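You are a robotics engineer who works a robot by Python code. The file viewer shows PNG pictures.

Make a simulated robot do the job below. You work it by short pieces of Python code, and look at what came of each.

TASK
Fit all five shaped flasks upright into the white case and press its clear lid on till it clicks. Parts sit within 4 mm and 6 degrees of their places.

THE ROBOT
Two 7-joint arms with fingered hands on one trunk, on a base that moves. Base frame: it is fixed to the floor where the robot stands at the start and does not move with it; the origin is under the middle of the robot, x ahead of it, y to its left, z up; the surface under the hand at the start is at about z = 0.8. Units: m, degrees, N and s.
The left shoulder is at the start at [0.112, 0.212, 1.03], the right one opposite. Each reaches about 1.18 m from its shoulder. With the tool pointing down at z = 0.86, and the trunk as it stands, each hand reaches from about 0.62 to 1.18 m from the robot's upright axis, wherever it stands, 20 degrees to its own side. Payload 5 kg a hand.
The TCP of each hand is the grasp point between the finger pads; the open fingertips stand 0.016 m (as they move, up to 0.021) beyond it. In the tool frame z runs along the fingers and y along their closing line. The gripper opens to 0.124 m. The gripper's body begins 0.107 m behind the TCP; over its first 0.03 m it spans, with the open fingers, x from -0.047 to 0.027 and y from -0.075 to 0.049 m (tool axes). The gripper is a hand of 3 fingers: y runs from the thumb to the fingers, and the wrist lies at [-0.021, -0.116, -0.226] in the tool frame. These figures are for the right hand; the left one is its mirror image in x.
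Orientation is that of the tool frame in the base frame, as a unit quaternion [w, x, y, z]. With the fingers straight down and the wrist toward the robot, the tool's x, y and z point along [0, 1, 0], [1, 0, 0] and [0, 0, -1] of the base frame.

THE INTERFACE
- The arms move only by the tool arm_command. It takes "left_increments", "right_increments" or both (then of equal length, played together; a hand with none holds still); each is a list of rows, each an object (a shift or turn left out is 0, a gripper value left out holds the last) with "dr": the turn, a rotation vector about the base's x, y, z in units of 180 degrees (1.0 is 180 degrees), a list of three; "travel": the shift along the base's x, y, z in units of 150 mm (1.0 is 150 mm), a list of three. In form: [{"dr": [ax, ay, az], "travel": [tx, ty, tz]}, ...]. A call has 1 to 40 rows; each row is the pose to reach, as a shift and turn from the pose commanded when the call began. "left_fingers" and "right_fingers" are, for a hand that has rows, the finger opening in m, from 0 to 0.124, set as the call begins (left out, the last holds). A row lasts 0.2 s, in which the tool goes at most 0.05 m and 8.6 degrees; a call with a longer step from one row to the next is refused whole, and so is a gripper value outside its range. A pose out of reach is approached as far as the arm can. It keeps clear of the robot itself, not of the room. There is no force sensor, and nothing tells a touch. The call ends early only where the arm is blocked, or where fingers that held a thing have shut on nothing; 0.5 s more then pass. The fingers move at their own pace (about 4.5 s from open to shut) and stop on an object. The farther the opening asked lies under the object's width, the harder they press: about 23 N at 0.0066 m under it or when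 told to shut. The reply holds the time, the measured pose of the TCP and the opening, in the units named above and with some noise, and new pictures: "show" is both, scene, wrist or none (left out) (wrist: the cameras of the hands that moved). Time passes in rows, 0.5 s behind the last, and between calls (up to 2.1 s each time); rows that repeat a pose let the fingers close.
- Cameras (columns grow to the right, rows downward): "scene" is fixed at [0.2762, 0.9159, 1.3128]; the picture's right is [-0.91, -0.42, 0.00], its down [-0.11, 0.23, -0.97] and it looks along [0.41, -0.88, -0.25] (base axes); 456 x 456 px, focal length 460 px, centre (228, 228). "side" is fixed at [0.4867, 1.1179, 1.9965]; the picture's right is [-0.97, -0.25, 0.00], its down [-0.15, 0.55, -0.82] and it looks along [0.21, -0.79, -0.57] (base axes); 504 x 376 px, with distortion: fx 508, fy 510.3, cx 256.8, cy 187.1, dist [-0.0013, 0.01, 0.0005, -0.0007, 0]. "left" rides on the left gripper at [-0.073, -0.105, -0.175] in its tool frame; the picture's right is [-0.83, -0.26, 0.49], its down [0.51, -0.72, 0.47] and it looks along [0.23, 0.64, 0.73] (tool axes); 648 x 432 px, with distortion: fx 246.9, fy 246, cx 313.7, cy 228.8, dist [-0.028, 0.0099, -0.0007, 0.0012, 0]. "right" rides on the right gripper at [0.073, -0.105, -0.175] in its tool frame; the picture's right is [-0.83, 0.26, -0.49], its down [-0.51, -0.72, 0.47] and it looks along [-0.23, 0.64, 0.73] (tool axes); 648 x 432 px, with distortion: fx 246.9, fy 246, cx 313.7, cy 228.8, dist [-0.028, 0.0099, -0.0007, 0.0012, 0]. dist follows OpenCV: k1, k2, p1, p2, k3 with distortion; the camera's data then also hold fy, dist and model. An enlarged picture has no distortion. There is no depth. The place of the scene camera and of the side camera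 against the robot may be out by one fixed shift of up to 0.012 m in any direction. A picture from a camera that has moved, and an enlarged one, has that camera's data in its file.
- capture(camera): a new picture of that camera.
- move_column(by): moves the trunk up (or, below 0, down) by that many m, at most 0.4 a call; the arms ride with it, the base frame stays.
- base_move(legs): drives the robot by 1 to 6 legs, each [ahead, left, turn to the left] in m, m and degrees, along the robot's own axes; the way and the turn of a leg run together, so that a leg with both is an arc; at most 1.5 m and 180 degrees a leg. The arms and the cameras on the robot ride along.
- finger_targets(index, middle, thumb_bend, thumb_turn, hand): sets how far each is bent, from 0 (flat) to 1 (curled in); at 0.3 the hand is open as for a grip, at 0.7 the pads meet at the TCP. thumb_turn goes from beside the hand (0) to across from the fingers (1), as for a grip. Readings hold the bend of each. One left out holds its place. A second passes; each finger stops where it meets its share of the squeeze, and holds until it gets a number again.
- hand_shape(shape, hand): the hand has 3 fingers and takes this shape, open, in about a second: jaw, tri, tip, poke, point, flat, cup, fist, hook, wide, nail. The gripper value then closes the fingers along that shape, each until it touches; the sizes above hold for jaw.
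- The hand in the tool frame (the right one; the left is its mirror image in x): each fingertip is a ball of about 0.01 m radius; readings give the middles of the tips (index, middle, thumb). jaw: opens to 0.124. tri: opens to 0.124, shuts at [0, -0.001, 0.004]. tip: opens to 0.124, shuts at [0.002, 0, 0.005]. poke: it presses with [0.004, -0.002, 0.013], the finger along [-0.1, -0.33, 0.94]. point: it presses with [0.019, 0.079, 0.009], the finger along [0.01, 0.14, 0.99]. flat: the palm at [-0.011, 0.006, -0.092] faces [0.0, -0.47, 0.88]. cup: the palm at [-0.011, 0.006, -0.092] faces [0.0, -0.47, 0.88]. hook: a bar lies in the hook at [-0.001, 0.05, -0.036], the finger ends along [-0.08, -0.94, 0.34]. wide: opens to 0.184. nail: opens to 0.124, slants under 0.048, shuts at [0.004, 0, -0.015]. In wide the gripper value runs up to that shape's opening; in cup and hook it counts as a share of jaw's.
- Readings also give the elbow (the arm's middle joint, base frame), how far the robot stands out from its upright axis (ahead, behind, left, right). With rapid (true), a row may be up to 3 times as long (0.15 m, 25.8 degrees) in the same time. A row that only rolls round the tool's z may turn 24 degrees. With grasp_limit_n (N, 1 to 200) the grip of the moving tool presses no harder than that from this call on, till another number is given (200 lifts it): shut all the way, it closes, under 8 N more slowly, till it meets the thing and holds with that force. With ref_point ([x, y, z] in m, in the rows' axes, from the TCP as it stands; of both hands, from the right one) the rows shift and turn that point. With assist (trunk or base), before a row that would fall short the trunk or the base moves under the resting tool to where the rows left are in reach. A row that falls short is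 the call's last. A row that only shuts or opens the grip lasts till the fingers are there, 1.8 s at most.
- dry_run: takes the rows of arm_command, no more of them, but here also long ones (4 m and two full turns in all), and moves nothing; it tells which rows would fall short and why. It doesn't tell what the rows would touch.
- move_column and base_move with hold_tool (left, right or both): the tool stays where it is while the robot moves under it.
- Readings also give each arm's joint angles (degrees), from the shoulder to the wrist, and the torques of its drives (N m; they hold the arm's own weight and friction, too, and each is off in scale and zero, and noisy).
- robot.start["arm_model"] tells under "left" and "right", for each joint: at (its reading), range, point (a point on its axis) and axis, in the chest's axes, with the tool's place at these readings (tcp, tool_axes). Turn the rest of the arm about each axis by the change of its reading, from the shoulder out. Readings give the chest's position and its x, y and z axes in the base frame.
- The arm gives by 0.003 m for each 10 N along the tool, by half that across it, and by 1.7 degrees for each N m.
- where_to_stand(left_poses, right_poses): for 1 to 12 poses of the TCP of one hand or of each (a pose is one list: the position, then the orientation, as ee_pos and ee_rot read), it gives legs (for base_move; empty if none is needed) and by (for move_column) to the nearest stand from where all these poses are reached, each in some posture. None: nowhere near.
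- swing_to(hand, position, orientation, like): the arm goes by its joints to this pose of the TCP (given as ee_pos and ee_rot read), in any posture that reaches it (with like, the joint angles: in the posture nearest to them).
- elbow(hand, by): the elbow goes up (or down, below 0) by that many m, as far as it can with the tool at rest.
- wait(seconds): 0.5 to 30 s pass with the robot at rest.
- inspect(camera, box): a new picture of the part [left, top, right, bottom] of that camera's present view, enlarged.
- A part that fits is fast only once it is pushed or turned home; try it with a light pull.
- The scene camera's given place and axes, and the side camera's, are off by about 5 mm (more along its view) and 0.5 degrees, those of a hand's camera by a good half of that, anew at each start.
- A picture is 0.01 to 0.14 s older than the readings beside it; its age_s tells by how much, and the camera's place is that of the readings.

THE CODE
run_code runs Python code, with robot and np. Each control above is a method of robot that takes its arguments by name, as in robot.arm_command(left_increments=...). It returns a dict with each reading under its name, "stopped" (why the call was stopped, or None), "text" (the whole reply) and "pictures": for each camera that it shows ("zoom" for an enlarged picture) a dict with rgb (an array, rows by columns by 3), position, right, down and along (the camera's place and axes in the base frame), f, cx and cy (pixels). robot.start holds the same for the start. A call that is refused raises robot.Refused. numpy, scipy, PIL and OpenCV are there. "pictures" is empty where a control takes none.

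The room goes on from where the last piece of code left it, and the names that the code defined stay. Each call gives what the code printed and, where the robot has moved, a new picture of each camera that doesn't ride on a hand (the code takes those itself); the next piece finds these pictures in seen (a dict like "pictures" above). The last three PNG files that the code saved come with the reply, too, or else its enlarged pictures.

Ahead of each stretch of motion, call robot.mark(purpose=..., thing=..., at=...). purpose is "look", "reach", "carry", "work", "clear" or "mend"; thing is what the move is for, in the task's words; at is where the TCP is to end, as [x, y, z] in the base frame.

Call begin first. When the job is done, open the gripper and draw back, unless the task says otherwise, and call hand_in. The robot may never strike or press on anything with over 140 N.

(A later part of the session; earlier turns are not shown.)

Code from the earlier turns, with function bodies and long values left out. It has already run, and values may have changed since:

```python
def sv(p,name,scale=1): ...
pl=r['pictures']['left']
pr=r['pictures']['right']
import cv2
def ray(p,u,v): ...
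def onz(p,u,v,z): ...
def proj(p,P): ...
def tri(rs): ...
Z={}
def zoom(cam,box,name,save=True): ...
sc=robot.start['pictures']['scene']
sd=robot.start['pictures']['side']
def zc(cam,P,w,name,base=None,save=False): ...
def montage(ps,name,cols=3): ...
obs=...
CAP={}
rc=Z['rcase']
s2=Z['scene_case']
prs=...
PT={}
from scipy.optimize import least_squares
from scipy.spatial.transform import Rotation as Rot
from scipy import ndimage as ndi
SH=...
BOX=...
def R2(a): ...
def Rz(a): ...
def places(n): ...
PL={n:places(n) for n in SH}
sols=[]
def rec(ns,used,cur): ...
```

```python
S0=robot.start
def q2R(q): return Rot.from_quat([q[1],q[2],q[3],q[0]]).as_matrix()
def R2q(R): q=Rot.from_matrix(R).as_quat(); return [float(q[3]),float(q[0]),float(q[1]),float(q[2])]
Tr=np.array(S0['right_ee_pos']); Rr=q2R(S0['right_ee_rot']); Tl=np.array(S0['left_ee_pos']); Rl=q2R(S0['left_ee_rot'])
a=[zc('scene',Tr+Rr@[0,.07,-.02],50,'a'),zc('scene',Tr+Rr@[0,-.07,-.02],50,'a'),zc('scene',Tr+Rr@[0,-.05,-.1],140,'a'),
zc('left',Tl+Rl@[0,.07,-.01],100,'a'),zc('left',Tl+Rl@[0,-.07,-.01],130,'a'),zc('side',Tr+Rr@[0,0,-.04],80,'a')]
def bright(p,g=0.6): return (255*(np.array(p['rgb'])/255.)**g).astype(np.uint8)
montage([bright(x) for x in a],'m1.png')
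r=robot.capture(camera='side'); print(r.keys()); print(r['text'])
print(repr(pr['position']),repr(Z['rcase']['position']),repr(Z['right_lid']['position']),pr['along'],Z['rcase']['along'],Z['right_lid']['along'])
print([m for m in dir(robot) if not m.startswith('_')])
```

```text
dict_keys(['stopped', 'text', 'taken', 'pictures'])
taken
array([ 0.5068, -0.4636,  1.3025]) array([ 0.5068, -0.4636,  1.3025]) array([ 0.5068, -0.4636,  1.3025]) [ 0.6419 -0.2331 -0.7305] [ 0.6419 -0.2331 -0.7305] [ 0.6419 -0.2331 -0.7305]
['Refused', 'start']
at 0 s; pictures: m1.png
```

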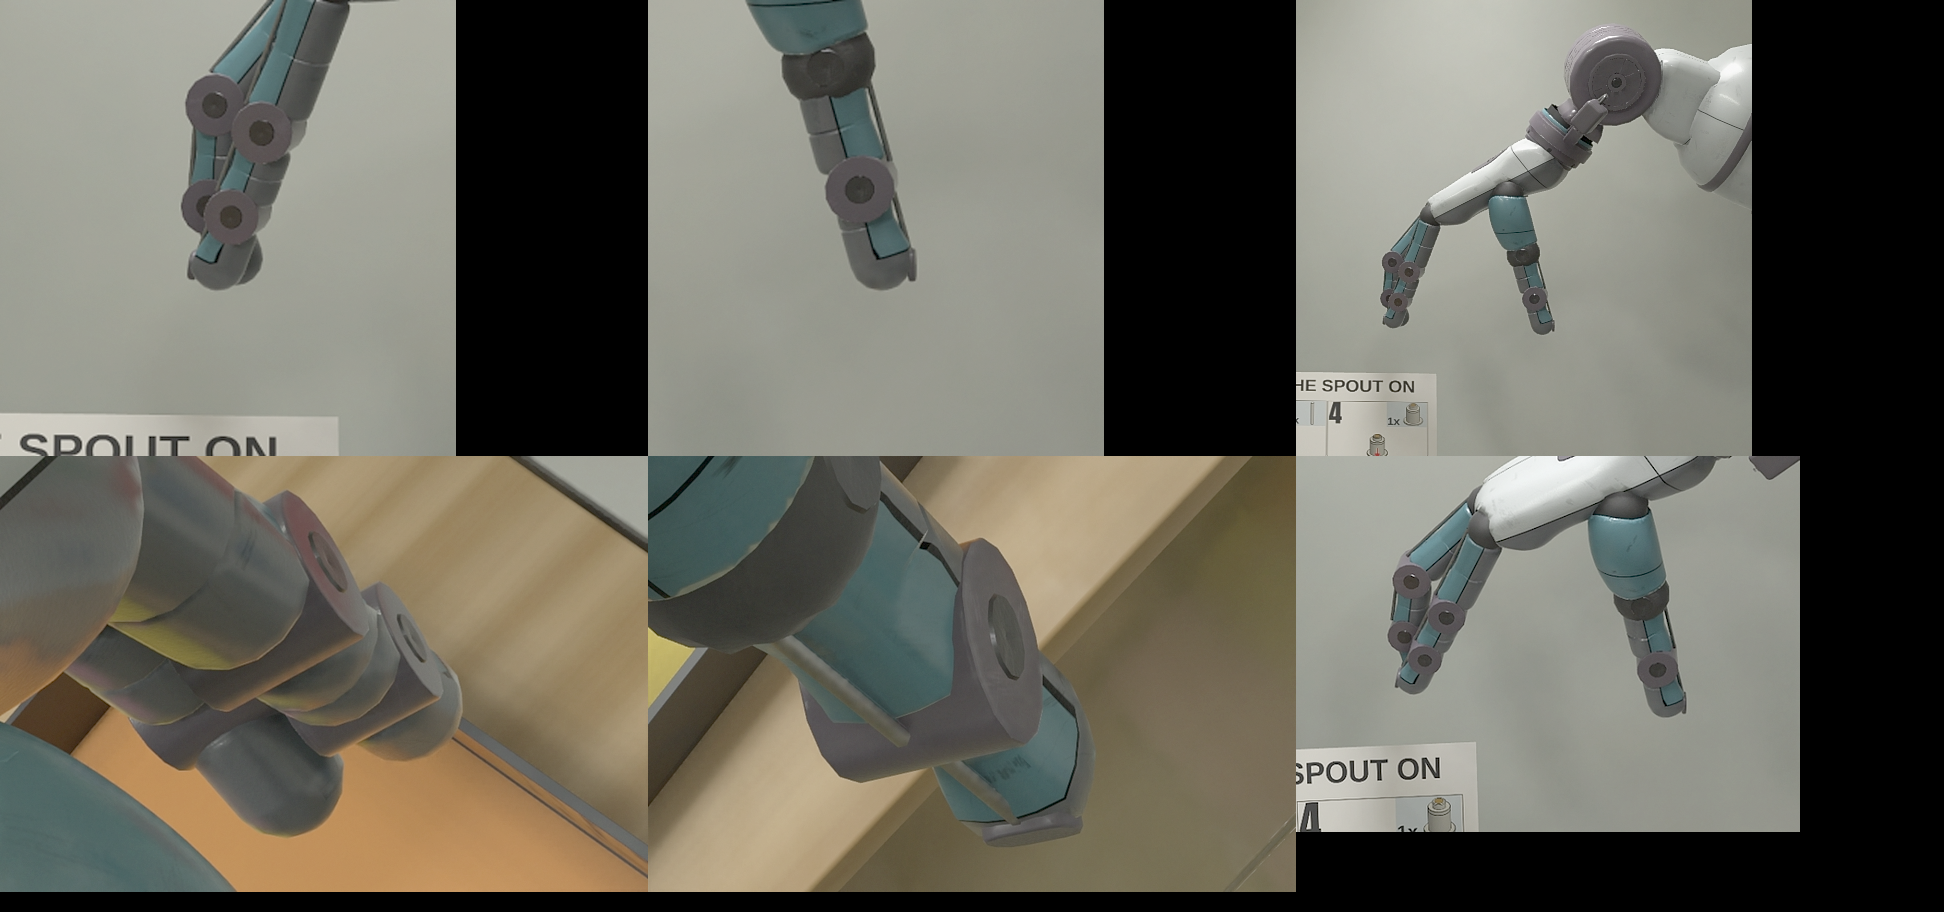

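```python
POLY=dict(purple=[(-1,-1),(1,-1),(1,1),(-1,1)],
 green=[(-1.5,-.5),(1.5,-.5),(1.5,1.5),(.5,1.5),(.5,.5),(-1.5,.5)],
 red=[(-1.5,-1),(.5,-1),(.5,0),(1.5,0),(1.5,1),(-.5,1),(-.5,0),(-1.5,0)],
 yellow=[(-.5,-.5),(1.5,-.5),(1.5,.5),(.5,.5),(.5,1.5),(-.5,1.5)],
 blue=[(-1.5,-.5),(1.5,-.5),(1.5,.5),(.5,.5),(.5,1.5),(-.5,1.5),(-.5,.5),(-1.5,.5)])
COL=dict(purple=[.3,-1,.7],green=[-1,1,0],red=[1,-1,0],yellow=[1,0,-1],blue=[-1,0,1],frame=[-.33,-.34,-.33],knob=[-.33,-.34,-.33])
# parameter store: name -> value, prior mean, prior sigma
V={};PM={};PS={}
def par(n,v,s): V[n]=np.array(v,float); PM[n]=np.array(v,float); PS[n]=np.array(s,float)*np.ones(len(v))
par('dims',[.026,.0006,.002,.048],[.002,.001,.001,.005]) # pitch, inset, round, height
par('zt',[.8],[.01])
par('fdims',[.081,.068,.001,.008],[.005,.005,.0005,.004]) # frame half sizes, round, height
par('kdims',[.028,.007,.002,.02],[.005,.005,.001,.004])
for c in ['left','right']: par('cam_'+c,[0]*6,[.003]*3+[.3]*3)
for c in ['scene','side']: par('cam_'+c,[0]*6,[.009]*3+[.5]*3)
OBJ={}
def addobj(name,kind,pose,sig,hand=None):
    OBJ[name]=dict(kind=kind,hand=hand); par('o_'+name,pose,sig)  # x,y,z(over table or in the tool frame),yaw,tiltx,tilty
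for n,y in dict(purple=19,green=-95.8,red=-77,yellow=-42,blue=-117.5).items(): addobj(n,n,[*CAP[n][:2],0,y,0,0],[.05,.05,1e-5,20,1e-3,1e-3])
addobj('frame','frame',[.693,-.265,0,20.3,0,0],[.05,.05,1e-5,20,1e-3,1e-3])
addobj('knob','knob',[.4585,-.485,.055,15,0,0],[.05,.05,.01,20,1e-3,1e-3])
R0=np.array([[0,1,0],[1,0,0],[0,0,-1.]])
GR={} # pose groups of the hand cameras
def camR(p):
    U,_,W=np.linalg.svd(np.array([p['right'],p['down'],p['along']],float).T); return U@W
MOUNT={}
print('mounts',Rr.T@(pr['position']-Tr),Rl.T@(pl['position']-Tl)); print(Rr.T@camR(pr)); print(Rl.T@camR(pl))
def rv(v): return Rot.from_rotvec(np.radians(v)).as_matrix()
def fix(p):
    c=p['cam']; R=p.setdefault('R',None)
    if R is None: R=p['R']=camR(p)
    v=V['cam_'+c]; o=np.array(p['position'],float)+R@v[:3]; R=R@rv(v[3:])
    if p.get('grp'):
        g=V['g_'+p['grp']]; T=GR[p['grp']][0]; Q=rv(g[3:]); o=T+g[:3]+Q@(o-T); R=Q@R
    q=dict(p); q.update(position=o,right=R[:,0],down=R[:,1],along=R[:,2]); return q
def newgrp(name,T,R): GR[name]=(np.array(T),np.array(R)); par('g_'+name,[0]*6,[.0004]*3+[.08]*3)
newgrp('left0',Tl,Rl); newgrp('right0',Tr,Rr)
def opose(name,p=None):
    v=V['o_'+name]; R=rv([v[4],v[5],0])@Rz(v[3])
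    if OBJ[name]['hand']:
        T,Rt=GR[p['grp']]; g=V['g_'+p['grp']]; H=rv(g[3:])@Rt@R0.T
        return T+g[:3]+H@v[:3],H@R
    return v[:3]+[0,0,V['zt'][0]],R
def dname(k): return {'frame':'fdims','knob':'kdims'}.get(k,'dims')
def verts(k):
    # linear maps (3x4) of the inner prism's vertices, bottom and top
    out=[]
    if k in POLY:
        P=np.array(POLY[k],float)
        for i in range(len(P)):
            a=P[i]-P[i-1]; b=P[(i+1)%len(P)]-P[i]; a/=np.linalg.norm(a); b/=np.linalg.norm(b)
            s=np.array([-a[1],a[0]])+np.array([-b[1],b[0]])
            A=np.zeros((3,4)); A[:2,0]=P[i]; A[:2,1]=s; A[:2,2]=s; out.append(A)
    else:
        for sx,sy in [(-1,-1),(1,-1),(1,1),(-1,1)]:
            A=np.zeros((3,4)); A[0,0]=sx; A[1,1]=sy; A[:2,2]=[-sx,-sy]; out.append(A)
    B=np.array(out); T=B.copy(); B[:,2,2]=1; T[:,2,2]=-1; T[:,2,3]=1
    return B,T
ii=np.arange(80)+.5; SPH=np.stack([np.cos(ii*2.39996)*np.sqrt(1-(1-ii/40)**2),np.sin(ii*2.39996)*np.sqrt(1-(1-ii/40)**2),1-ii/40],1)
CAPD=[.0105,.017]
def hullmask(q,P,M):
    uv=proj(q,P); 
    if np.abs(uv).max()>1e5: return
    cv2.fillConvexPoly(M,cv2.convexHull(np.round(uv*16).astype(np.int32)),1,shift=4)
def cappts(grow=0):
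    a=np.linspace(0,2*np.pi,40); H=V['dims'][3]
    return np.concatenate([np.stack([(CAPD[0]+grow)*np.cos(a),(CAPD[0]+grow)*np.sin(a),0*a+z],1) for z in (H,H+CAPD[1]+grow)])
def omask(name,p):
    q=fix(p); k=OBJ[name]['kind']; t,R=opose(name,p); d=V[dname(k)]; M=np.zeros(p['rgb'].shape[:2],np.uint8); C=M.copy(); r=abs(d[2])
    bx=[(a*d[0]+d[1],b*d[0]-d[1],c*d[0]+d[1],e*d[0]-d[1]) for a,b,c,e in BOX[k]] if k in BOX else [(-d[0],d[0],-d[1],d[1])]
    for a,b,c,e in bx:
        P=np.array([[x,y,z] for x in (a+r,b-r) for y in (c+r,e-r) for z in (r,d[3]-r)]); P=(P[:,None]+r*SPH).reshape(-1,3)
        hullmask(q,P@R.T+t,M)
    if k in BOX: hullmask(q,cappts(.0015)@R.T+t,C)
    return M,C
def samples(name,p,step=.002):
    q=fix(p); k=OBJ[name]['kind']; t,R=opose(name,p); d=V[dname(k)]; B,T=verts(k); n=len(B)
    E=[(B[i],B[(i+1)%n]) for i in range(n)]+[(T[i],T[(i+1)%n]) for i in range(n)]
    if k!='frame': E+=[(B[i],T[i]) for i in range(n)]
    ol=R.T@(q['position']-t); M,C=omask(name,p); H,W=M.shape; As=[];Es=[];Ns=[]
    for a,b in E:
        e=(b-a)@d; L=np.linalg.norm(e); e/=L; mg=.009 if k=='frame' else .0012
        for s in np.arange(mg,L-mg,step*(2 if k=='frame' else 1))/L:
            A=a+(b-a)*s; P=A@d
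            if k=='frame' and abs(P[1])<.018: continue
            nn=np.cross(e,P-ol); nn/=np.linalg.norm(nn)
            for sg in (1,-1):
                A2=A.copy(); A2[:,2]+=sg*nn; As.append(A2); Es.append(e); Ns.append(sg*nn)
    As=np.array(As); P=(As@d)@R.T+t; uv=proj(q,P); te=proj(q,P+1e-4*np.array(Es)@R.T)-uv; tn=proj(q,P+1e-4*np.array(Ns)@R.T)-uv
    nr=np.stack([-te[:,1],te[:,0]],1); nr/=np.linalg.norm(nr,axis=1)[:,None]; nr*=np.sign((nr*tn).sum(1))[:,None]
    ok=(uv[:,0]>6)&(uv[:,0]<W-7)&(uv[:,1]>6)&(uv[:,1]<H-7)
    o=np.round(uv+1.8*nr).astype(int).clip([0,0],[W-1,H-1]); ok&=(M[o[:,1],o[:,0]]==0)&(C[o[:,1],o[:,0]]==0)
    return As[ok],uv[ok],nr[ok]
def match(name,p,rng):
    k=OBJ[name]['kind']; As,uv,nr=samples(name,p)
    if len(uv)==0: return None
    t,_=opose(name,p); mpp=float((t-p['position'])@np.array(p['along']))/p['f']
    key='F'+k
    if key not in p:
        im=np.array(p['rgb'],float); F=im@np.array(COL[k])
        if k in POLY:
            hsv=cv2.cvtColor(im.astype(np.uint8),cv2.COLOR_RGB2HSV); p['hsv']=hsv
        p[key]=ndi.gaussian_filter(F,1.0)
    F=p[key]; Rg=max(3,rng/mpp); s=np.arange(-Rg,Rg+.01,.25)
    def at(P): return ndi.map_coordinates(F,[P[...,1],P[...,0]],order=1,mode='nearest')
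    P=uv[:,None]+s[None,:,None]*nr[:,None]; g=at(P-nr[:,None])-at(P+nr[:,None])
    j=g.argmax(1); gm=g.max(1); m=uv+s[j][:,None]*nr; ok=(j>0)&(j<len(s)-1)&(gm>3.5)
    if k in POLY:
        hue=dict(purple=137,green=68,red=2,yellow=23,blue=110)[k]; H,W=F.shape
        def isc(P):
            P=np.round(P).astype(int).clip([0,0],[W-1,H-1]); h=p['hsv'][P[:,1],P[:,0]].astype(float)
            return (np.abs((h[:,0]-hue+90)%180-90)<12)&(h[:,1]>95)
        ok&=isc(m-5*nr)&~isc(m+6*nr)
    else: ok&=(at(m-4*nr)>-70)&(gm>6)
    if 'occ' in p:
        H,W=F.shape; o=np.round(m).astype(int).clip([0,0],[W-1,H-1]); ok&=p['occ'][o[:,1],o[:,0]]==0
    if ok.sum()<4: return None
    return dict(name=name,p=p,A=As[ok],m=m[ok],n=nr[ok],mpp=mpp)
def mres(m):
    t,R=opose(m['name'],m['p']); P=(m['A']@V[dname(OBJ[m['name']]['kind'])])@R.T+t
    return ((proj(fix(m['p']),P)-m['m'])*m['n']).sum(1)
PTS=[] # (parameter name of a 3D point, picture, uv)
def solve(pairs,free,rngs=(.004,.002,.001),pts=(),verbose=True,extra=None):
    for rng in rngs:
        ms=[m for m in (match(n,p,rng) for n,p in pairs) if m]
        sz=[len(V[k]) for k in free]; ix=np.cumsum([0]+sz)
        def setx(x):
            for k,a,b in zip(free,ix,ix[1:]): V[k]=PM[k]+x[a:b]*PS[k]
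        def f(x):
            setx(x); rs=[]
            for m in ms:
                r=mres(m); c=max(1.,rng/m['mpp']/4); r=np.sign(r)*c*np.sqrt(np.log1p((r/c)**2))
                rs.append(r/(2.0*np.hypot(.7,.0001/m['mpp'])))
            for k,p,uv in pts: rs.append((proj(fix(p),V[k])[0]-uv)/1.5)
            if extra: rs.append(extra())
            return np.concatenate(rs+[x])
        x=np.concatenate([(V[k]-PM[k])/PS[k] for k in free])
        r=least_squares(f,x,x_scale='jac',max_nfev=12); setx(r.x)
    cov=np.linalg.inv(r.jac.T@r.jac); sdv=np.sqrt(np.diag(cov))
    if verbose:
        print(' | '.join('%s/%s n%d %.2fmm'%(m['name'],m['p'].get('grp') or m['p']['cam'],len(m['m']),np.median(np.abs(mres(m)))*m['mpp']*1e3) for m in ms))
        for k,a,b in zip(free,ix,ix[1:]):
            if not k.startswith('g_') or verbose>1: print(k,V[k],'+-',sdv[a:b]*PS[k])
    return ms
def overlay(p,names,ms=None,g=.7):
    im=np.ascontiguousarray(bright(p,g)); q=fix(p)
    for n in names:
        As,uv,nr=samples(n,p)
        for u in uv: cv2.circle(im,tuple(np.round(u*16).astype(int).tolist()),14,(0,255,255),-1,cv2.LINE_AA,4)
        if OBJ[n]['kind'] in POLY:
            t,R=opose(n,p)
            for u in proj(q,cappts()@R.T+t): cv2.circle(im,tuple(np.round(u*16).astype(int).tolist()),10,(255,0,255),-1,cv2.LINE_AA,4)
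    for m in ms or []:
        if m['p'] is p:
            for u in m['m']: cv2.circle(im,tuple(np.round(u*16).astype(int).tolist()),10,(0,0,0),-1,cv2.LINE_AA,4)
    return im
for k,p in Z.items():
    c=k.split('_')[0] if k!='rcase' else 'right'
    if c in ('left','right','side','scene'):
        p['cam']=c; p['grp']=c+'0' if c in('left','right') else None
for p,c in [(pl,'left'),(pr,'right'),(sd,'side'),(sc,'scene')]: p['cam']=c; p['grp']=c+'0' if c in('left','right') else None
for n,o in obs.items():
    par('p_'+n,CAP[n],.05)
    for c,uv in o.items(): PTS.append(('p_'+n,Z[c+'_'+n],np.array(uv)))
for k,(a,b) in prs.items():
    par('p_'+k,PT[k],.05); PTS+= [('p_'+k,rc,np.array(a)),('p_'+k,s2,np.array(b))]
PTS+=[('p_s1',Z['left_case'],np.array([348,202])),('p_c_fl',Z['left_case'],np.array([367,370]))]
cams=['cam_'+c for c in ('left','right','side','scene')]
ex=lambda: np.concatenate([np.diff([V['p_'+n][2] for n in obs]),np.diff([V['p_'+n][2] for n in ('c_fl','c_fr','c_bl','c_br')]),[V['p_s1'][2]-V['p_s2'][2]]])/.0003
solve([],cams+[k for k in V if k.startswith('p_')],rngs=(1,),pts=PTS,extra=ex)
```

```text
mounts [ 0.0723 -0.1046 -0.1772] [-0.0742 -0.1057 -0.1754]
[[-0.829  -0.5091 -0.2314]
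 [ 0.2627 -0.7198  0.6426]
 [-0.4937  0.4719  0.7305]]
[[-0.8302  0.506   0.2341]
 [-0.2592 -0.7221  0.6414]
 [ 0.4936  0.4718  0.7306]]

cam_left [-0.0011 -0.0002  0.0004  0.003   0.1931 -0.2221] +- [0.0024 0.0024 0.0023 0.1918 0.1919 0.1851]
cam_right [0.0003 0.0006 0.0002 0.0965 0.0056 0.0981] +- [0.0026 0.0025 0.0023 0.1604 0.1984 0.1737]
cam_side [ 0.0016 -0.001   0.0027 -0.3618  0.1334  0.1716] +- [0.0066 0.0061 0.0066 0.1888 0.1994 0.143 ]
cam_scene [ 0.002  -0.001  -0.0012 -0.2655  0.0389  0.24  ] +- [0.0045 0.0039 0.005  0.1392 0.182  0.0762]
p_purple [ 1.2756 -0.0211  0.8645] +- [0.004  0.003  0.0033]
p_green [ 1.2224 -0.2787  0.8646] +- [0.0038 0.003  0.0033]
p_red [ 1.064  -0.3103  0.8646] +- [0.0032 0.0029 0.0033]
p_yellow [ 0.5769 -0.6088  0.8645] +- [0.0025 0.0034 0.0033]
p_blue [ 0.3587 -0.3303  0.8645] +- [0.0025 0.0035 0.0033]
p_c_fl [ 0.7369 -0.1893  0.8343] +- [0.0024 0.0023 0.0032]
p_c_bl [ 0.7764 -0.2916  0.8344] +- [0.0026 0.0025 0.0032]
p_c_br [ 0.6469 -0.34    0.8344] +- [0.0024 0.0025 0.0032]
p_c_fr [ 0.6111 -0.2353  0.8343] +- [0.0024 0.0024 0.0032]
p_peg [ 0.6641 -0.2597  0.8351] +- [0.0024 0.0025 0.0032]
p_s1 [ 0.78   -0.23    0.8086] +- [0.0025 0.0024 0.0033]
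p_s2 [ 0.6054 -0.2943  0.8087] +- [0.0024 0.0025 0.0033]
at 0 s; pictures: none, as the robot has not moved
```

```python
for n in obs: V['o_'+n][:2]=V['p_'+n][:2]; PM['o_'+n][:2]=V['p_'+n][:2]
V['o_frame'][:2]=[.6928,-.2632]
PAIRS=[(n,Z[c+'_'+n]) for n,o in obs.items() for c in o]
p=Z['right_yellow']; p['occ']=np.zeros(p['rgb'].shape[:2],np.uint8); p['occ'][150:,255:]=1; p['occ'][:,315:]=1
p=Z['scene_green']; p['occ']=np.zeros(p['rgb'].shape[:2],np.uint8); p['occ'][275:,:]=1
p=Z['scene_blue']; p['occ']=np.zeros(p['rgb'].shape[:2],np.uint8); p['occ'][282:,:]=1
p=Z['scene_red']; p['occ']=np.zeros(p['rgb'].shape[:2],np.uint8); p['occ'][:,291:]=1
ms=solve(PAIRS,['dims','zt']+['o_'+n for n in obs],rngs=(.005,.003),verbose=False)
FP=[('frame',Z[k]) for k in ('rcase','scene_case','left_case','left_case2')]
ms=solve(FP,['fdims','o_frame'],rngs=(.005,.003),verbose=False)
PAIRS+=FP
ms=solve(PAIRS,cams+['dims','zt','fdims','o_frame']+['o_'+n for n in obs],rngs=(.003,.0015,.001))
montage([overlay(p,[n],ms) for n,p in PAIRS[:9]],'m1.png');montage([overlay(p,[n],ms) for n,p in PAIRS[9:16]],'m2.png');montage([overlay(p,[n],ms) for n,p in PAIRS[16:]],'m3.png',2)
```

```text
purple/side n80 0.10mm | purple/scene n87 0.10mm | purple/left0 n77 0.08mm | purple/right0 n78 0.12mm | green/side n138 0.12mm | green/scene n81 0.12mm | green/left0 n104 0.08mm | green/right0 n115 0.22mm | red/side n124 0.10mm | red/scene n87 0.12mm | red/left0 n120 0.10mm | yellow/side n99 0.09mm | yellow/scene n88 0.15mm | yellow/right0 n77 0.11mm | blue/side n103 0.10mm | blue/scene n82 0.09mm | frame/right0 n187 0.11mm | frame/scene n154 0.15mm | frame/left0 n42 0.06mm | frame/left0 n56 0.03mm
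cam_left [-0.0017 -0.0011  0.0009  0.0569  0.2315 -0.3072] +- [0.0021 0.0021 0.0021 0.0926 0.0866 0.1153]
cam_right [-0.0013  0.0025  0.0008  0.3496  0.2159  0.0247] +- [0.0024 0.0023 0.0021 0.0872 0.0896 0.1126]
cam_side [ 0.0016 -0.0078  0.0015 -0.5235  0.1002  0.1178] +- [0.0041 0.0026 0.0062 0.0495 0.1279 0.0892]
cam_scene [ 0.0013 -0.0044 -0.0022 -0.3342  0.0267  0.2375] +- [0.0036 0.0023 0.0048 0.0279 0.1459 0.0405]
dims [0.0261 0.001  0.0021 0.0446] +- [0.0001 0.0001 0.0002 0.0002]
zt [0.806] +- [0.0028]
fdims [0.0822 0.0689 0.0013 0.0026] +- [0.0003 0.0003 0.0002 0.0004]
o_frame [ 0.6932 -0.2627 -0.     20.4187  0.     -0.    ] +- [0.0021 0.0021 0.     0.1565 0.001  0.001 ]
o_purple [ 1.2775 -0.0209  0.     19.5145  0.     -0.    ] +- [0.0035 0.0027 0.     0.2483 0.001  0.001 ]
o_green [  1.2248  -0.2792  -0.     -98.4906  -0.       0.    ] +- [0.0034 0.0027 0.     0.1944 0.001  0.001 ]
o_red [  1.0658  -0.3106   0.     -79.7737  -0.      -0.    ] +- [0.0029 0.0025 0.     0.1841 0.001  0.001 ]
o_yellow [  0.5781  -0.609    0.     -41.7664   0.      -0.    ] +- [0.0024 0.0028 0.     0.267  0.001  0.001 ]
o_blue [   0.3593   -0.332    -0.     -118.3498    0.        0.    ] +- [0.0023 0.0023 0.     0.2502 0.001  0.001 ]
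at 0 s; pictures: m1.png, m2.png, m3.png
```

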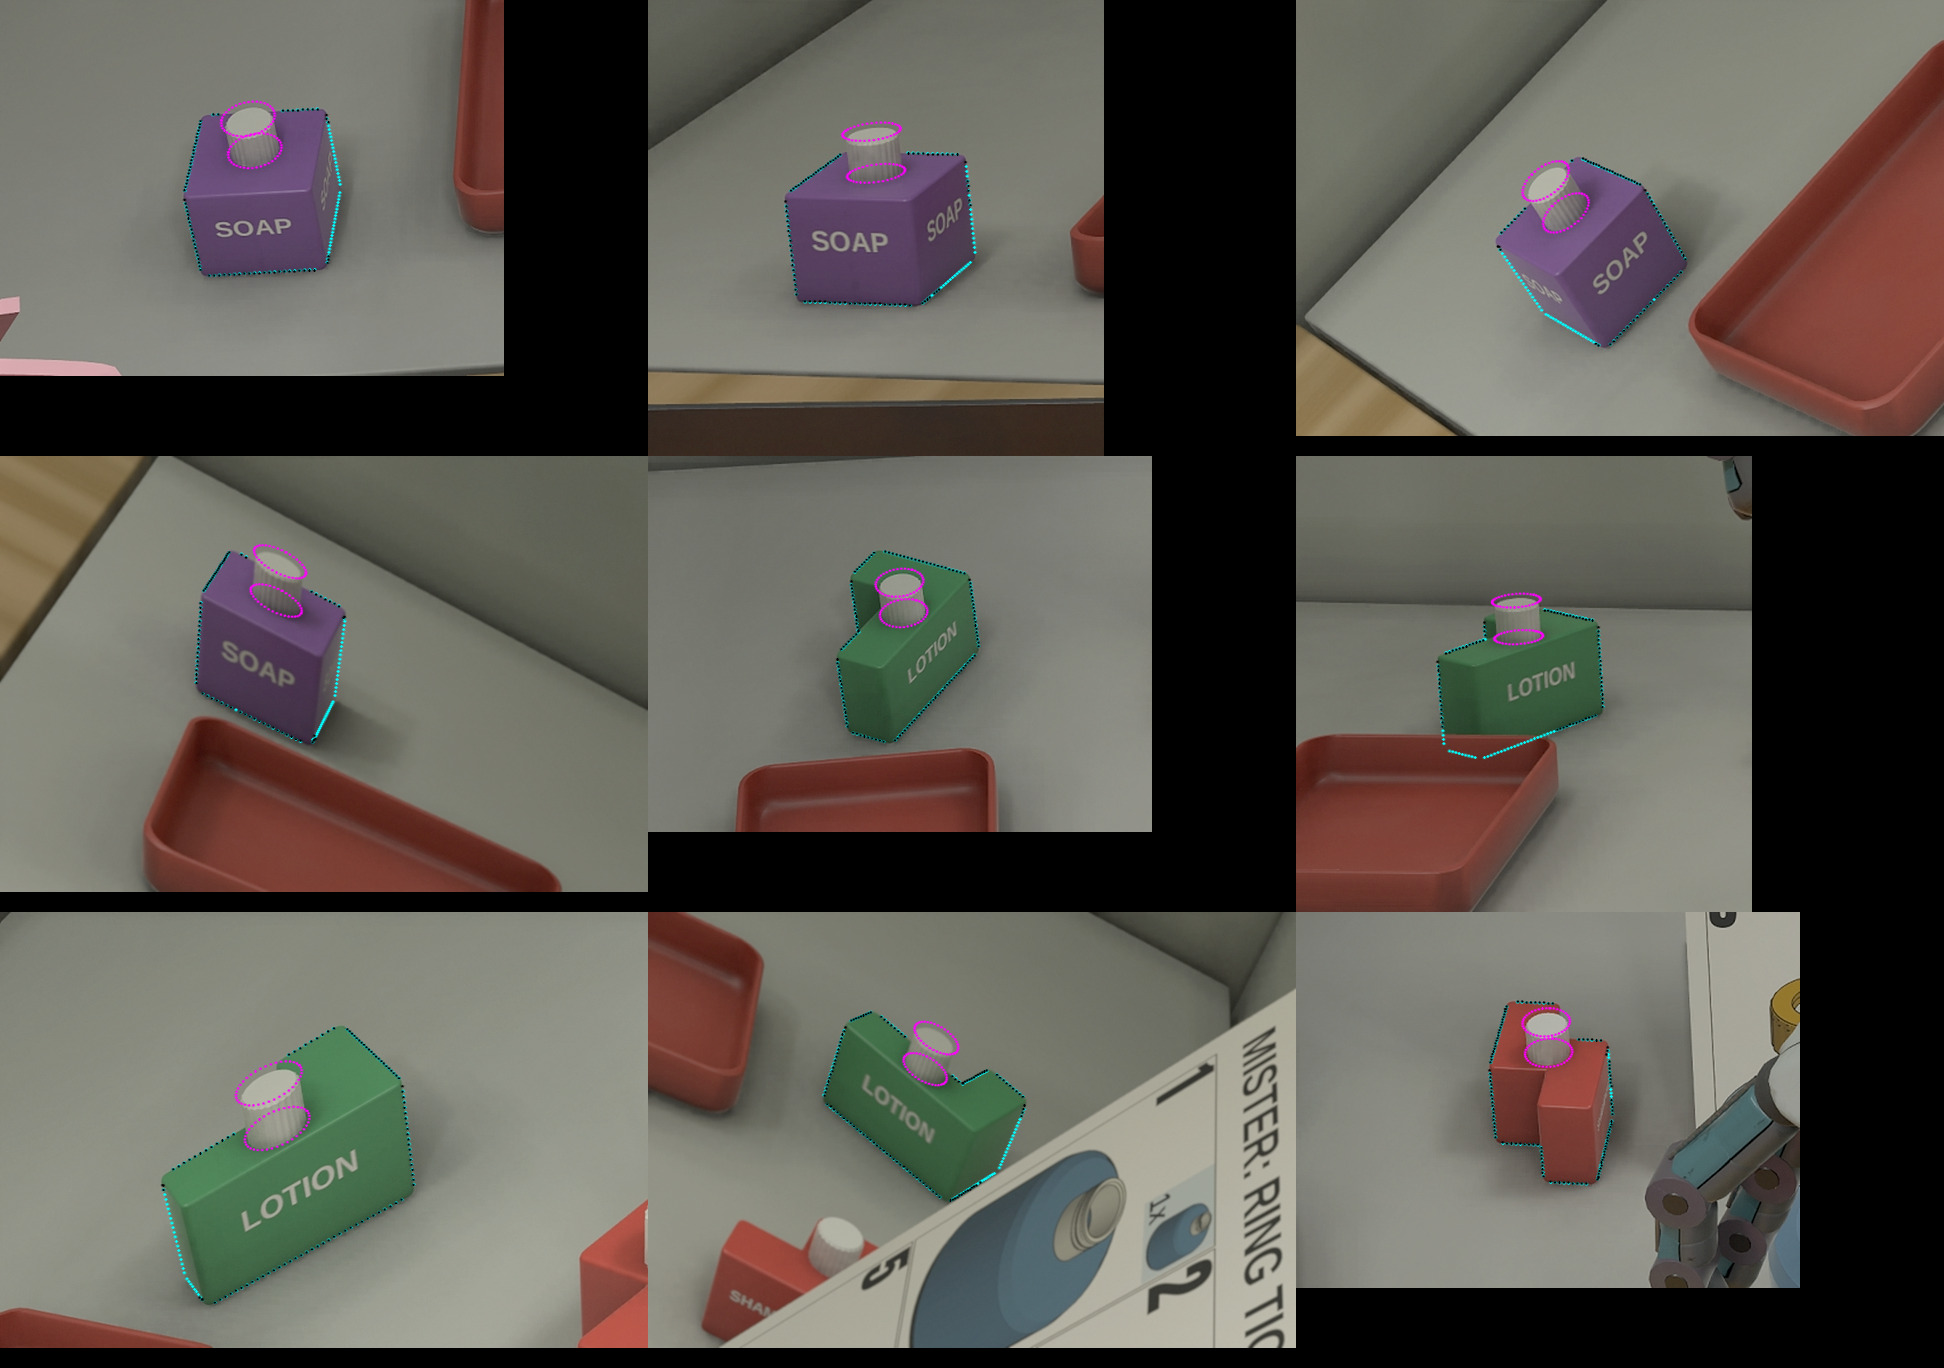

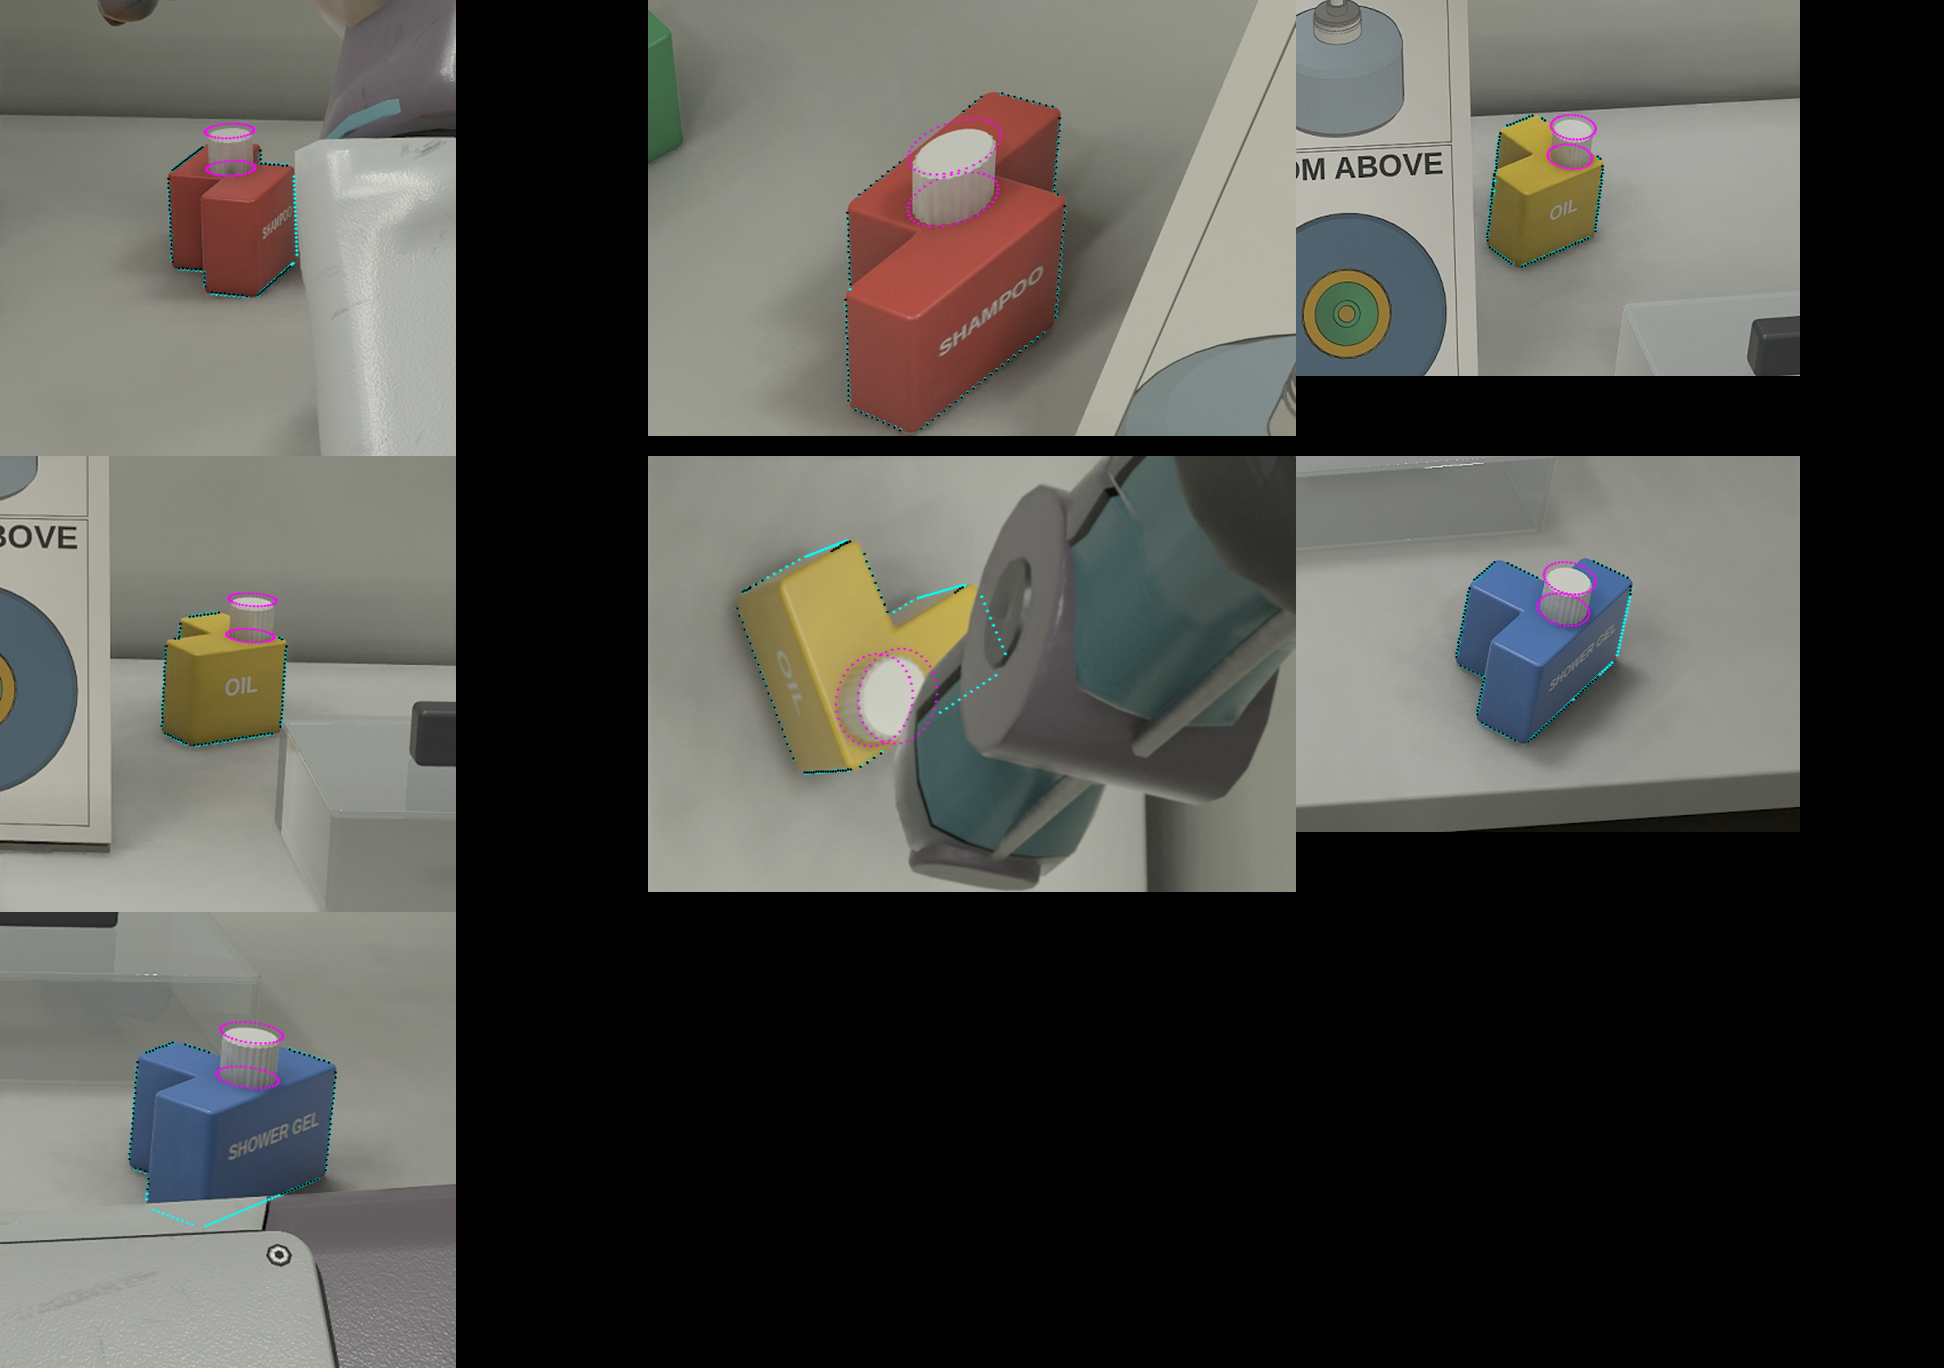

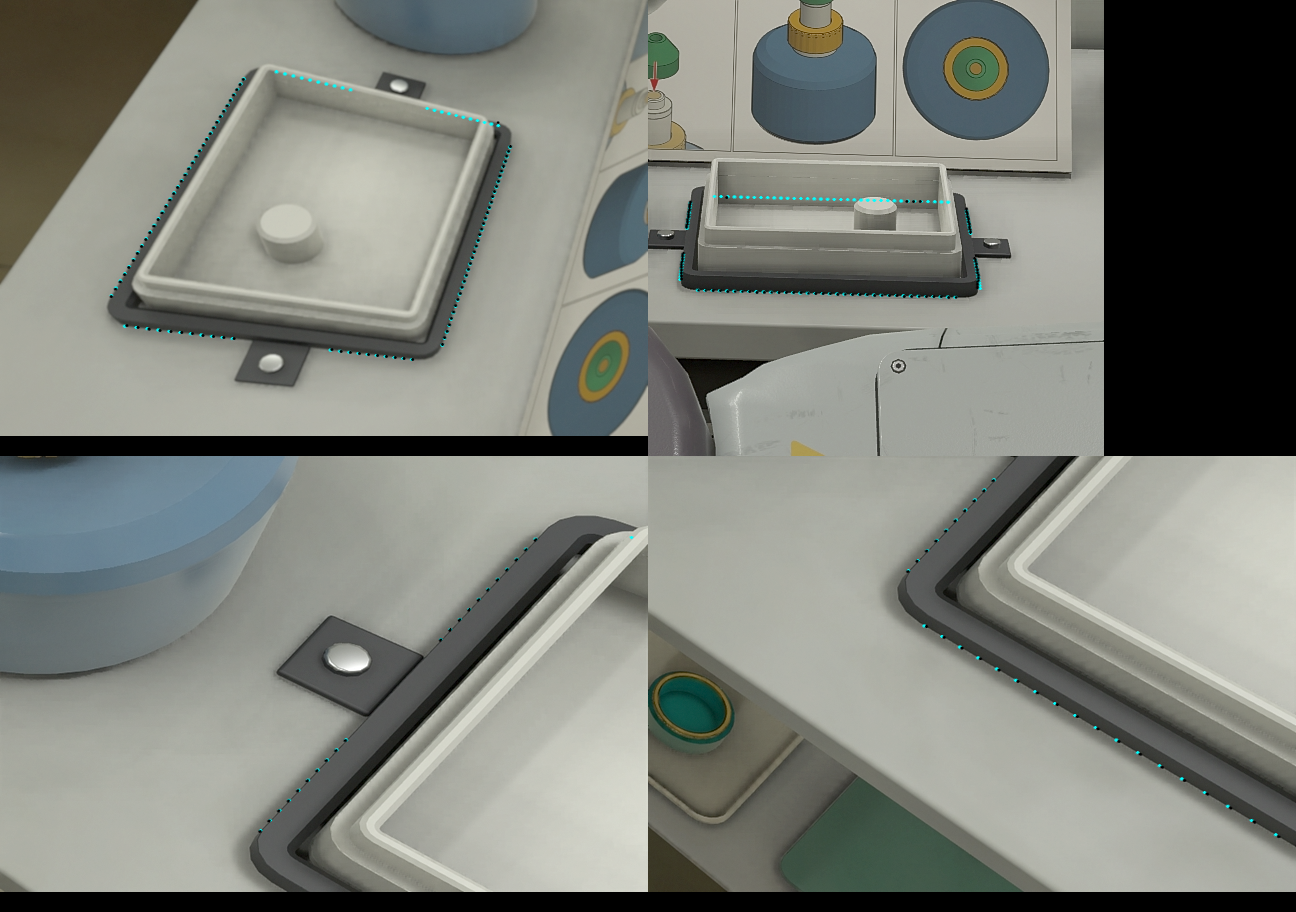

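```python
CAPD[:]=[.0095,.0152]
def caseocc(p):
    M=np.zeros(p['rgb'].shape[:2],np.uint8); t,R=opose('frame')
    P=np.array([[x,y,z] for x in(-.074,.074) for y in(-.061,.061) for z in(0.006,.031)]); hullmask(fix(p),P@R.T+t,M); return M
V['fdims'][:]=[.0815,.0685,.001,.008]
for n,p in FP: p['occ']=caseocc(p)
ms=solve(PAIRS,cams+['dims','zt','fdims','o_frame']+['o_'+n for n in obs],rngs=(.003,.0015,.001))
def hR(psi): return Rz(psi)@R0
def pose7(P,psi): return [float(x) for x in P]+R2q(hR(psi))
SOL={n:v for n,(cc,v) in sols[0].items()}
def target(n):
    f=V['o_frame']; return np.r_[f[:2]+R2(f[3])@(SOL[n][1]*.026)],f[3]+SOL[n][0]
for n in SOL: print(n,target(n),(target(n)[1]-V['o_'+n][3]+180)%360-180)
zg=.868
Lp=[pose7([*V['o_purple'][:2],zg],-20),pose7([*target('purple')[0],zg],-19),pose7([*V['o_green'][:2],zg],-30),pose7([*target('green')[0],zg],-91),pose7([*V['o_red'][:2],zg],-30),pose7([*target('red')[0],zg],-110)]
Rp=[pose7([*V['o_yellow'][:2],zg],-60),pose7([*target('yellow')[0],zg],2),pose7([*V['o_blue'][:2],zg],40),pose7([*target('blue')[0],zg],-91),pose7([.455,-.475,.87],-70),pose7([.693,-.263,.89],-70)]
for a,b in [(Lp,Rp),(Lp,None),(None,Rp),(None,Rp+Lp),(Lp+Rp,None)]:
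    kw={}
    if a: kw['left_poses']=a
    if b: kw['right_poses']=b
    try: print(robot.where_to_stand(**kw)['text'])
    except Exception as e: print(e)
```

```text
purple/side n80 0.11mm | purple/scene n87 0.10mm | purple/left0 n77 0.10mm | purple/right0 n78 0.13mm | green/side n135 0.12mm | green/scene n79 0.13mm | green/left0 n102 0.09mm | green/right0 n114 0.23mm | red/side n122 0.10mm | red/scene n86 0.11mm | red/left0 n120 0.12mm | yellow/side n98 0.10mm | yellow/scene n86 0.15mm | yellow/right0 n75 0.11mm | blue/side n103 0.10mm | blue/scene n81 0.09mm | frame/right0 n110 0.10mm | frame/scene n119 0.16mm | frame/left0 n42 0.02mm | frame/left0 n38 0.04mm
cam_left [-0.0014 -0.001   0.0009  0.0393  0.2203 -0.2993] +- [0.0021 0.0021 0.0021 0.0946 0.0885 0.1155]
cam_right [-0.0012  0.0022  0.0006  0.297   0.1823  0.0343] +- [0.0024 0.0023 0.0021 0.0974 0.0938 0.1128]
cam_side [ 0.0017 -0.0078  0.0014 -0.5352  0.1034  0.119 ] +- [0.0041 0.0026 0.0062 0.0498 0.1289 0.0897]
cam_scene [ 0.0013 -0.0041 -0.0024 -0.3392  0.0304  0.2381] +- [0.0036 0.0024 0.0048 0.0289 0.1462 0.0408]
dims [0.0261 0.0009 0.0023 0.0446] +- [0.0001 0.0001 0.0003 0.0002]
zt [0.8055] +- [0.0028]
fdims [0.0821 0.0688 0.0015 0.0036] +- [0.0004 0.0003 0.0004 0.0009]
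o_frame [ 0.693  -0.2626 -0.     20.3939 -0.     -0.    ] +- [0.0021 0.0021 0.     0.1584 0.001  0.001 ]
o_purple [ 1.2773 -0.0208  0.     19.5203  0.      0.    ] +- [0.0036 0.0028 0.     0.2523 0.001  0.001 ]
o_green [  1.2246  -0.2792  -0.     -98.4826  -0.       0.    ] +- [0.0034 0.0027 0.     0.1957 0.001  0.001 ]
o_red [  1.0656  -0.3106   0.     -79.7439  -0.      -0.    ] +- [0.0029 0.0025 0.     0.1854 0.001  0.001 ]
o_yellow [  0.5779  -0.6089   0.     -41.7588   0.      -0.    ] +- [0.0024 0.0028 0.     0.2739 0.001  0.001 ]
o_blue [   0.359    -0.332    -0.     -118.3217    0.        0.    ] +- [0.0023 0.0023 0.     0.2463 0.001  0.001 ]
purple (array([ 0.6655, -0.3005]), np.float64(20.39387509506137)) 0.8735716138636747
green (array([ 0.655 , -0.2351]), np.float64(200.39387509506136)) -61.12351818544022
red (array([ 0.7083, -0.2291]), np.float64(20.39387509506137)) 100.13773279008052
yellow (array([ 0.7066, -0.2991]), np.float64(20.39387509506137)) 62.15272339468589
blue (array([ 0.7463, -0.2566]), np.float64(110.39387509506138)) -131.28444184133764
legs: [[0.375, 0.15, 0.0], [0.0, 0.0, -30.0]]
by: -0.2
legs: [[0.3, 0.0, 0.0], [0.0, 0.0, -15.0]]
by: 0.0
legs: []
by: -0.2
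legs: [[0.225, 0.15, 0.0], [0.0, 0.0, 30.0]]
by: -0.2
legs: [[0.225, 0.0, 0.0], [0.0, 0.0, -30.0]]
by: 0.0
at 0 s; pictures: scene, side
```

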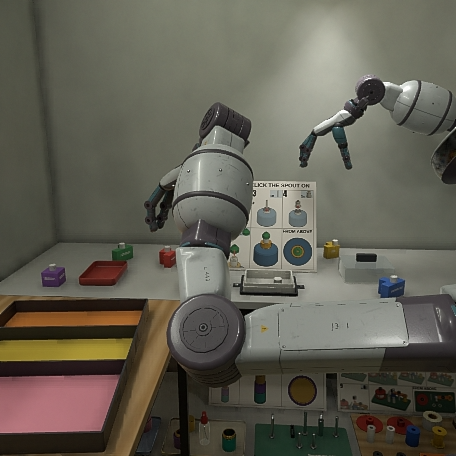

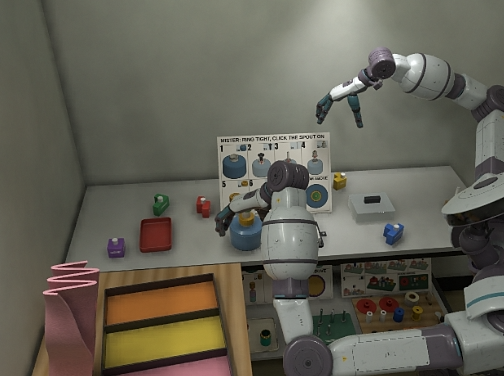

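```python
AM=S0['arm_model']
def rod(a,t):
    K=np.array([[0,-a[2],a[1]],[a[2],0,-a[0]],[-a[1],a[0],0]]); return np.eye(3)+np.sin(t)*K+(1-np.cos(t))*K@K
AMn={h:{k:np.array(v,float) for k,v in AM[h].items()} for h in AM}
for h in AMn: AMn[h]['axis']/=np.linalg.norm(AMn[h]['axis'],axis=1)[:,None]
def fk(h,q,ch):
    m=AMn[h]; t=ch[0].copy(); R=ch[1].copy(); ps=[];ax=[]
    for i in range(7):
        ps.append(R@m['point'][i]+t); ax.append(R@m['axis'][i])
        Q=rod(m['axis'][i],np.radians(q[i]-m['at'][i])); t=t+R@(m['point'][i]-Q@m['point'][i]); R=R@Q
    return R@m['tcp']+t,R@m['tool_axes'].T,np.array(ps),np.array(ax)
def chest(s): return np.array(s['chest position'],float),np.array(s['chest axes'],float).T
def lg(R):
    v=np.array([R[2,1]-R[1,2],R[0,2]-R[2,0],R[1,0]-R[0,1]])/2; s=np.linalg.norm(v); return v*(np.arctan2(s,(np.trace(R)-1)/2)/s if s>1e-9 else 1)
def ik(h,P,R,ch,q0,it=60,mg=3):
    q=np.array(q0,float); lo,hi=AMn[h]['range'].T; lo=lo+mg; hi=hi-mg
    for _ in range(it):
        p,Q,ps,ax=fk(h,q,ch); e=np.r_[P-p,.3*lg(R@Q.T)]
        if np.linalg.norm(e)<3e-4: return q,True,ps
        J=np.r_[np.cross(ax,p-ps).T,.3*ax.T]; w=np.ones(7)
        for k in range(3):
            Jw=J*w; dq=np.degrees(Jw.T@np.linalg.solve(Jw@Jw.T+2e-4*np.eye(6),e))
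            b=((q<=lo)&(dq<0))|((q>=hi)&(dq>0))
            if not b.any(): break
            w[b]=0
        dq*=min(1,25/(np.abs(dq).max()+1e-9)); q=np.clip(q+dq,lo,hi)
    return q,False,ps
ch0=chest(S0)
for h in('left','right'):
    p,R,ps,_=fk(h,S0[h+'_joint angles'],ch0); print(h,p,S0[h+'_ee_pos'],ps[[1,3,5,6]])
def rowsfor(P0,Rs,poses):
    return [dict(travel=((np.array(P)-P0)/.15).tolist(),dr=(Rot.from_matrix(R@Rs.T).as_rotvec()/np.pi).tolist()) for P,R in poses]
r=robot.dry_run(right_increments=rowsfor(Tr,Rr,[([.52,-.56,1.1],hR(-60)),([.578,-.609,.95],hR(-60)),([.578,-.609,.868],hR(-60))])); print(r)
r=robot.dry_run(right_increments=rowsfor(Tr,Rr,[([.359,-.332,1.0],hR(30)),([.359,-.332,.868],hR(30)),([.359,-.332,.95],hR(30)),([.746,-.257,.95],hR(-101)),([.746,-.257,.87],hR(-101))])); print(r)
r=robot.dry_run(left_increments=rowsfor(Tl,Rl,[([1.277,-.02,1.0],hR(-20)),([1.277,-.02,.868],hR(-20))])); print(r)
zoom('side',[354,130,504,376],'robot')
```

```text
left [0.7986 0.0325 1.0393] [0.7994, 0.0334, 1.0399] [[0.1114 0.2107 1.0298]
 [0.5632 0.3595 0.9677]
 [0.6831 0.0538 1.2649]
 [0.716  0.0538 1.221 ]]
right [ 0.6108 -0.5377  1.1275] [0.6112, -0.5362, 1.1253] [[ 0.1114 -0.2127  1.0298]
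 [ 0.0936 -0.6624  1.196 ]
 [ 0.4948 -0.559   1.3529]
 [ 0.5279 -0.559   1.3089]]
{'stopped': None, 'text': 'every row is in reach\nright fingertips at the last pose, as now bent (base frame): [[0.622, -0.667, 0.866], [0.601, -0.68, 0.865], [0.542, -0.547, 0.868]]', 'every row is in reach': '', 'right fingertips at the last pose, as now bent (base frame)': [[0.622, -0.667, 0.866], [0.601, -0.68, 0.865], [0.542, -0.547, 0.868]], 'pictures': {}}
{'stopped': None, 'text': 'right hand would fall short: row 1, 2, 3, 4 (row 1: joint 4 at its end (1 is at the shoulder); short by 0.042 m and 3.0 degrees; another posture of the arm reaches the last pose; with assist the robot looks for a place from which the rows are in reach)\nright fingertips at the last pose, as now bent (base frame): [[0.742, -0.329, 0.868], [0.717, -0.325, 0.867], [0.76, -0.187, 0.87]]', 'right hand would fall short': 'row 1, 2, 3, 4 (row 1: joint 4 at its end (1 is at the shoulder); short by 0.042 m and 3.0 degrees; another posture of the arm reaches the last pose; with assist the robot looks for a place from which the rows are in reach)', 'right fingertips at the last pose, as now bent (base frame)': [[0.742, -0.329, 0.868], [0.717, -0.325, 0.867], [0.76, -0.187, 0.87]], 'pictures': {}}
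{'stopped': None, 'text': 'left hand would fall short: row 1, 2 (row 1: the arm is stretched; short by 0.176 m and 7.0 degrees; no clear posture reaches the last pose from here; it does with the base 0.3 m ahead and 0.0 to the left; with assist the robot looks for a place from which the rows are in reach)\nleft fingertips at the last pose, as now bent (base frame): [[1.341, -0.052, 0.864], [1.349, -0.029, 0.863], [1.209, 0.005, 0.866]]', 'left hand would fall short': 'row 1, 2 (row 1: the arm is stretched; short by 0.176 m and 7.0 degrees; no clear posture reaches the last pose from here; it does with the base 0.3 m ahead and 0.0 to the left; with assist the robot looks for a place from which the rows are in reach)', 'left fingertips at the last pose, as now bent (base frame)': [[1.341, -0.052, 0.864], [1.349, -0.029, 0.863], [1.209, 0.005, 0.866]], 'pictures': {}}
at 0 s; pictures: scene, side, robot.png
```

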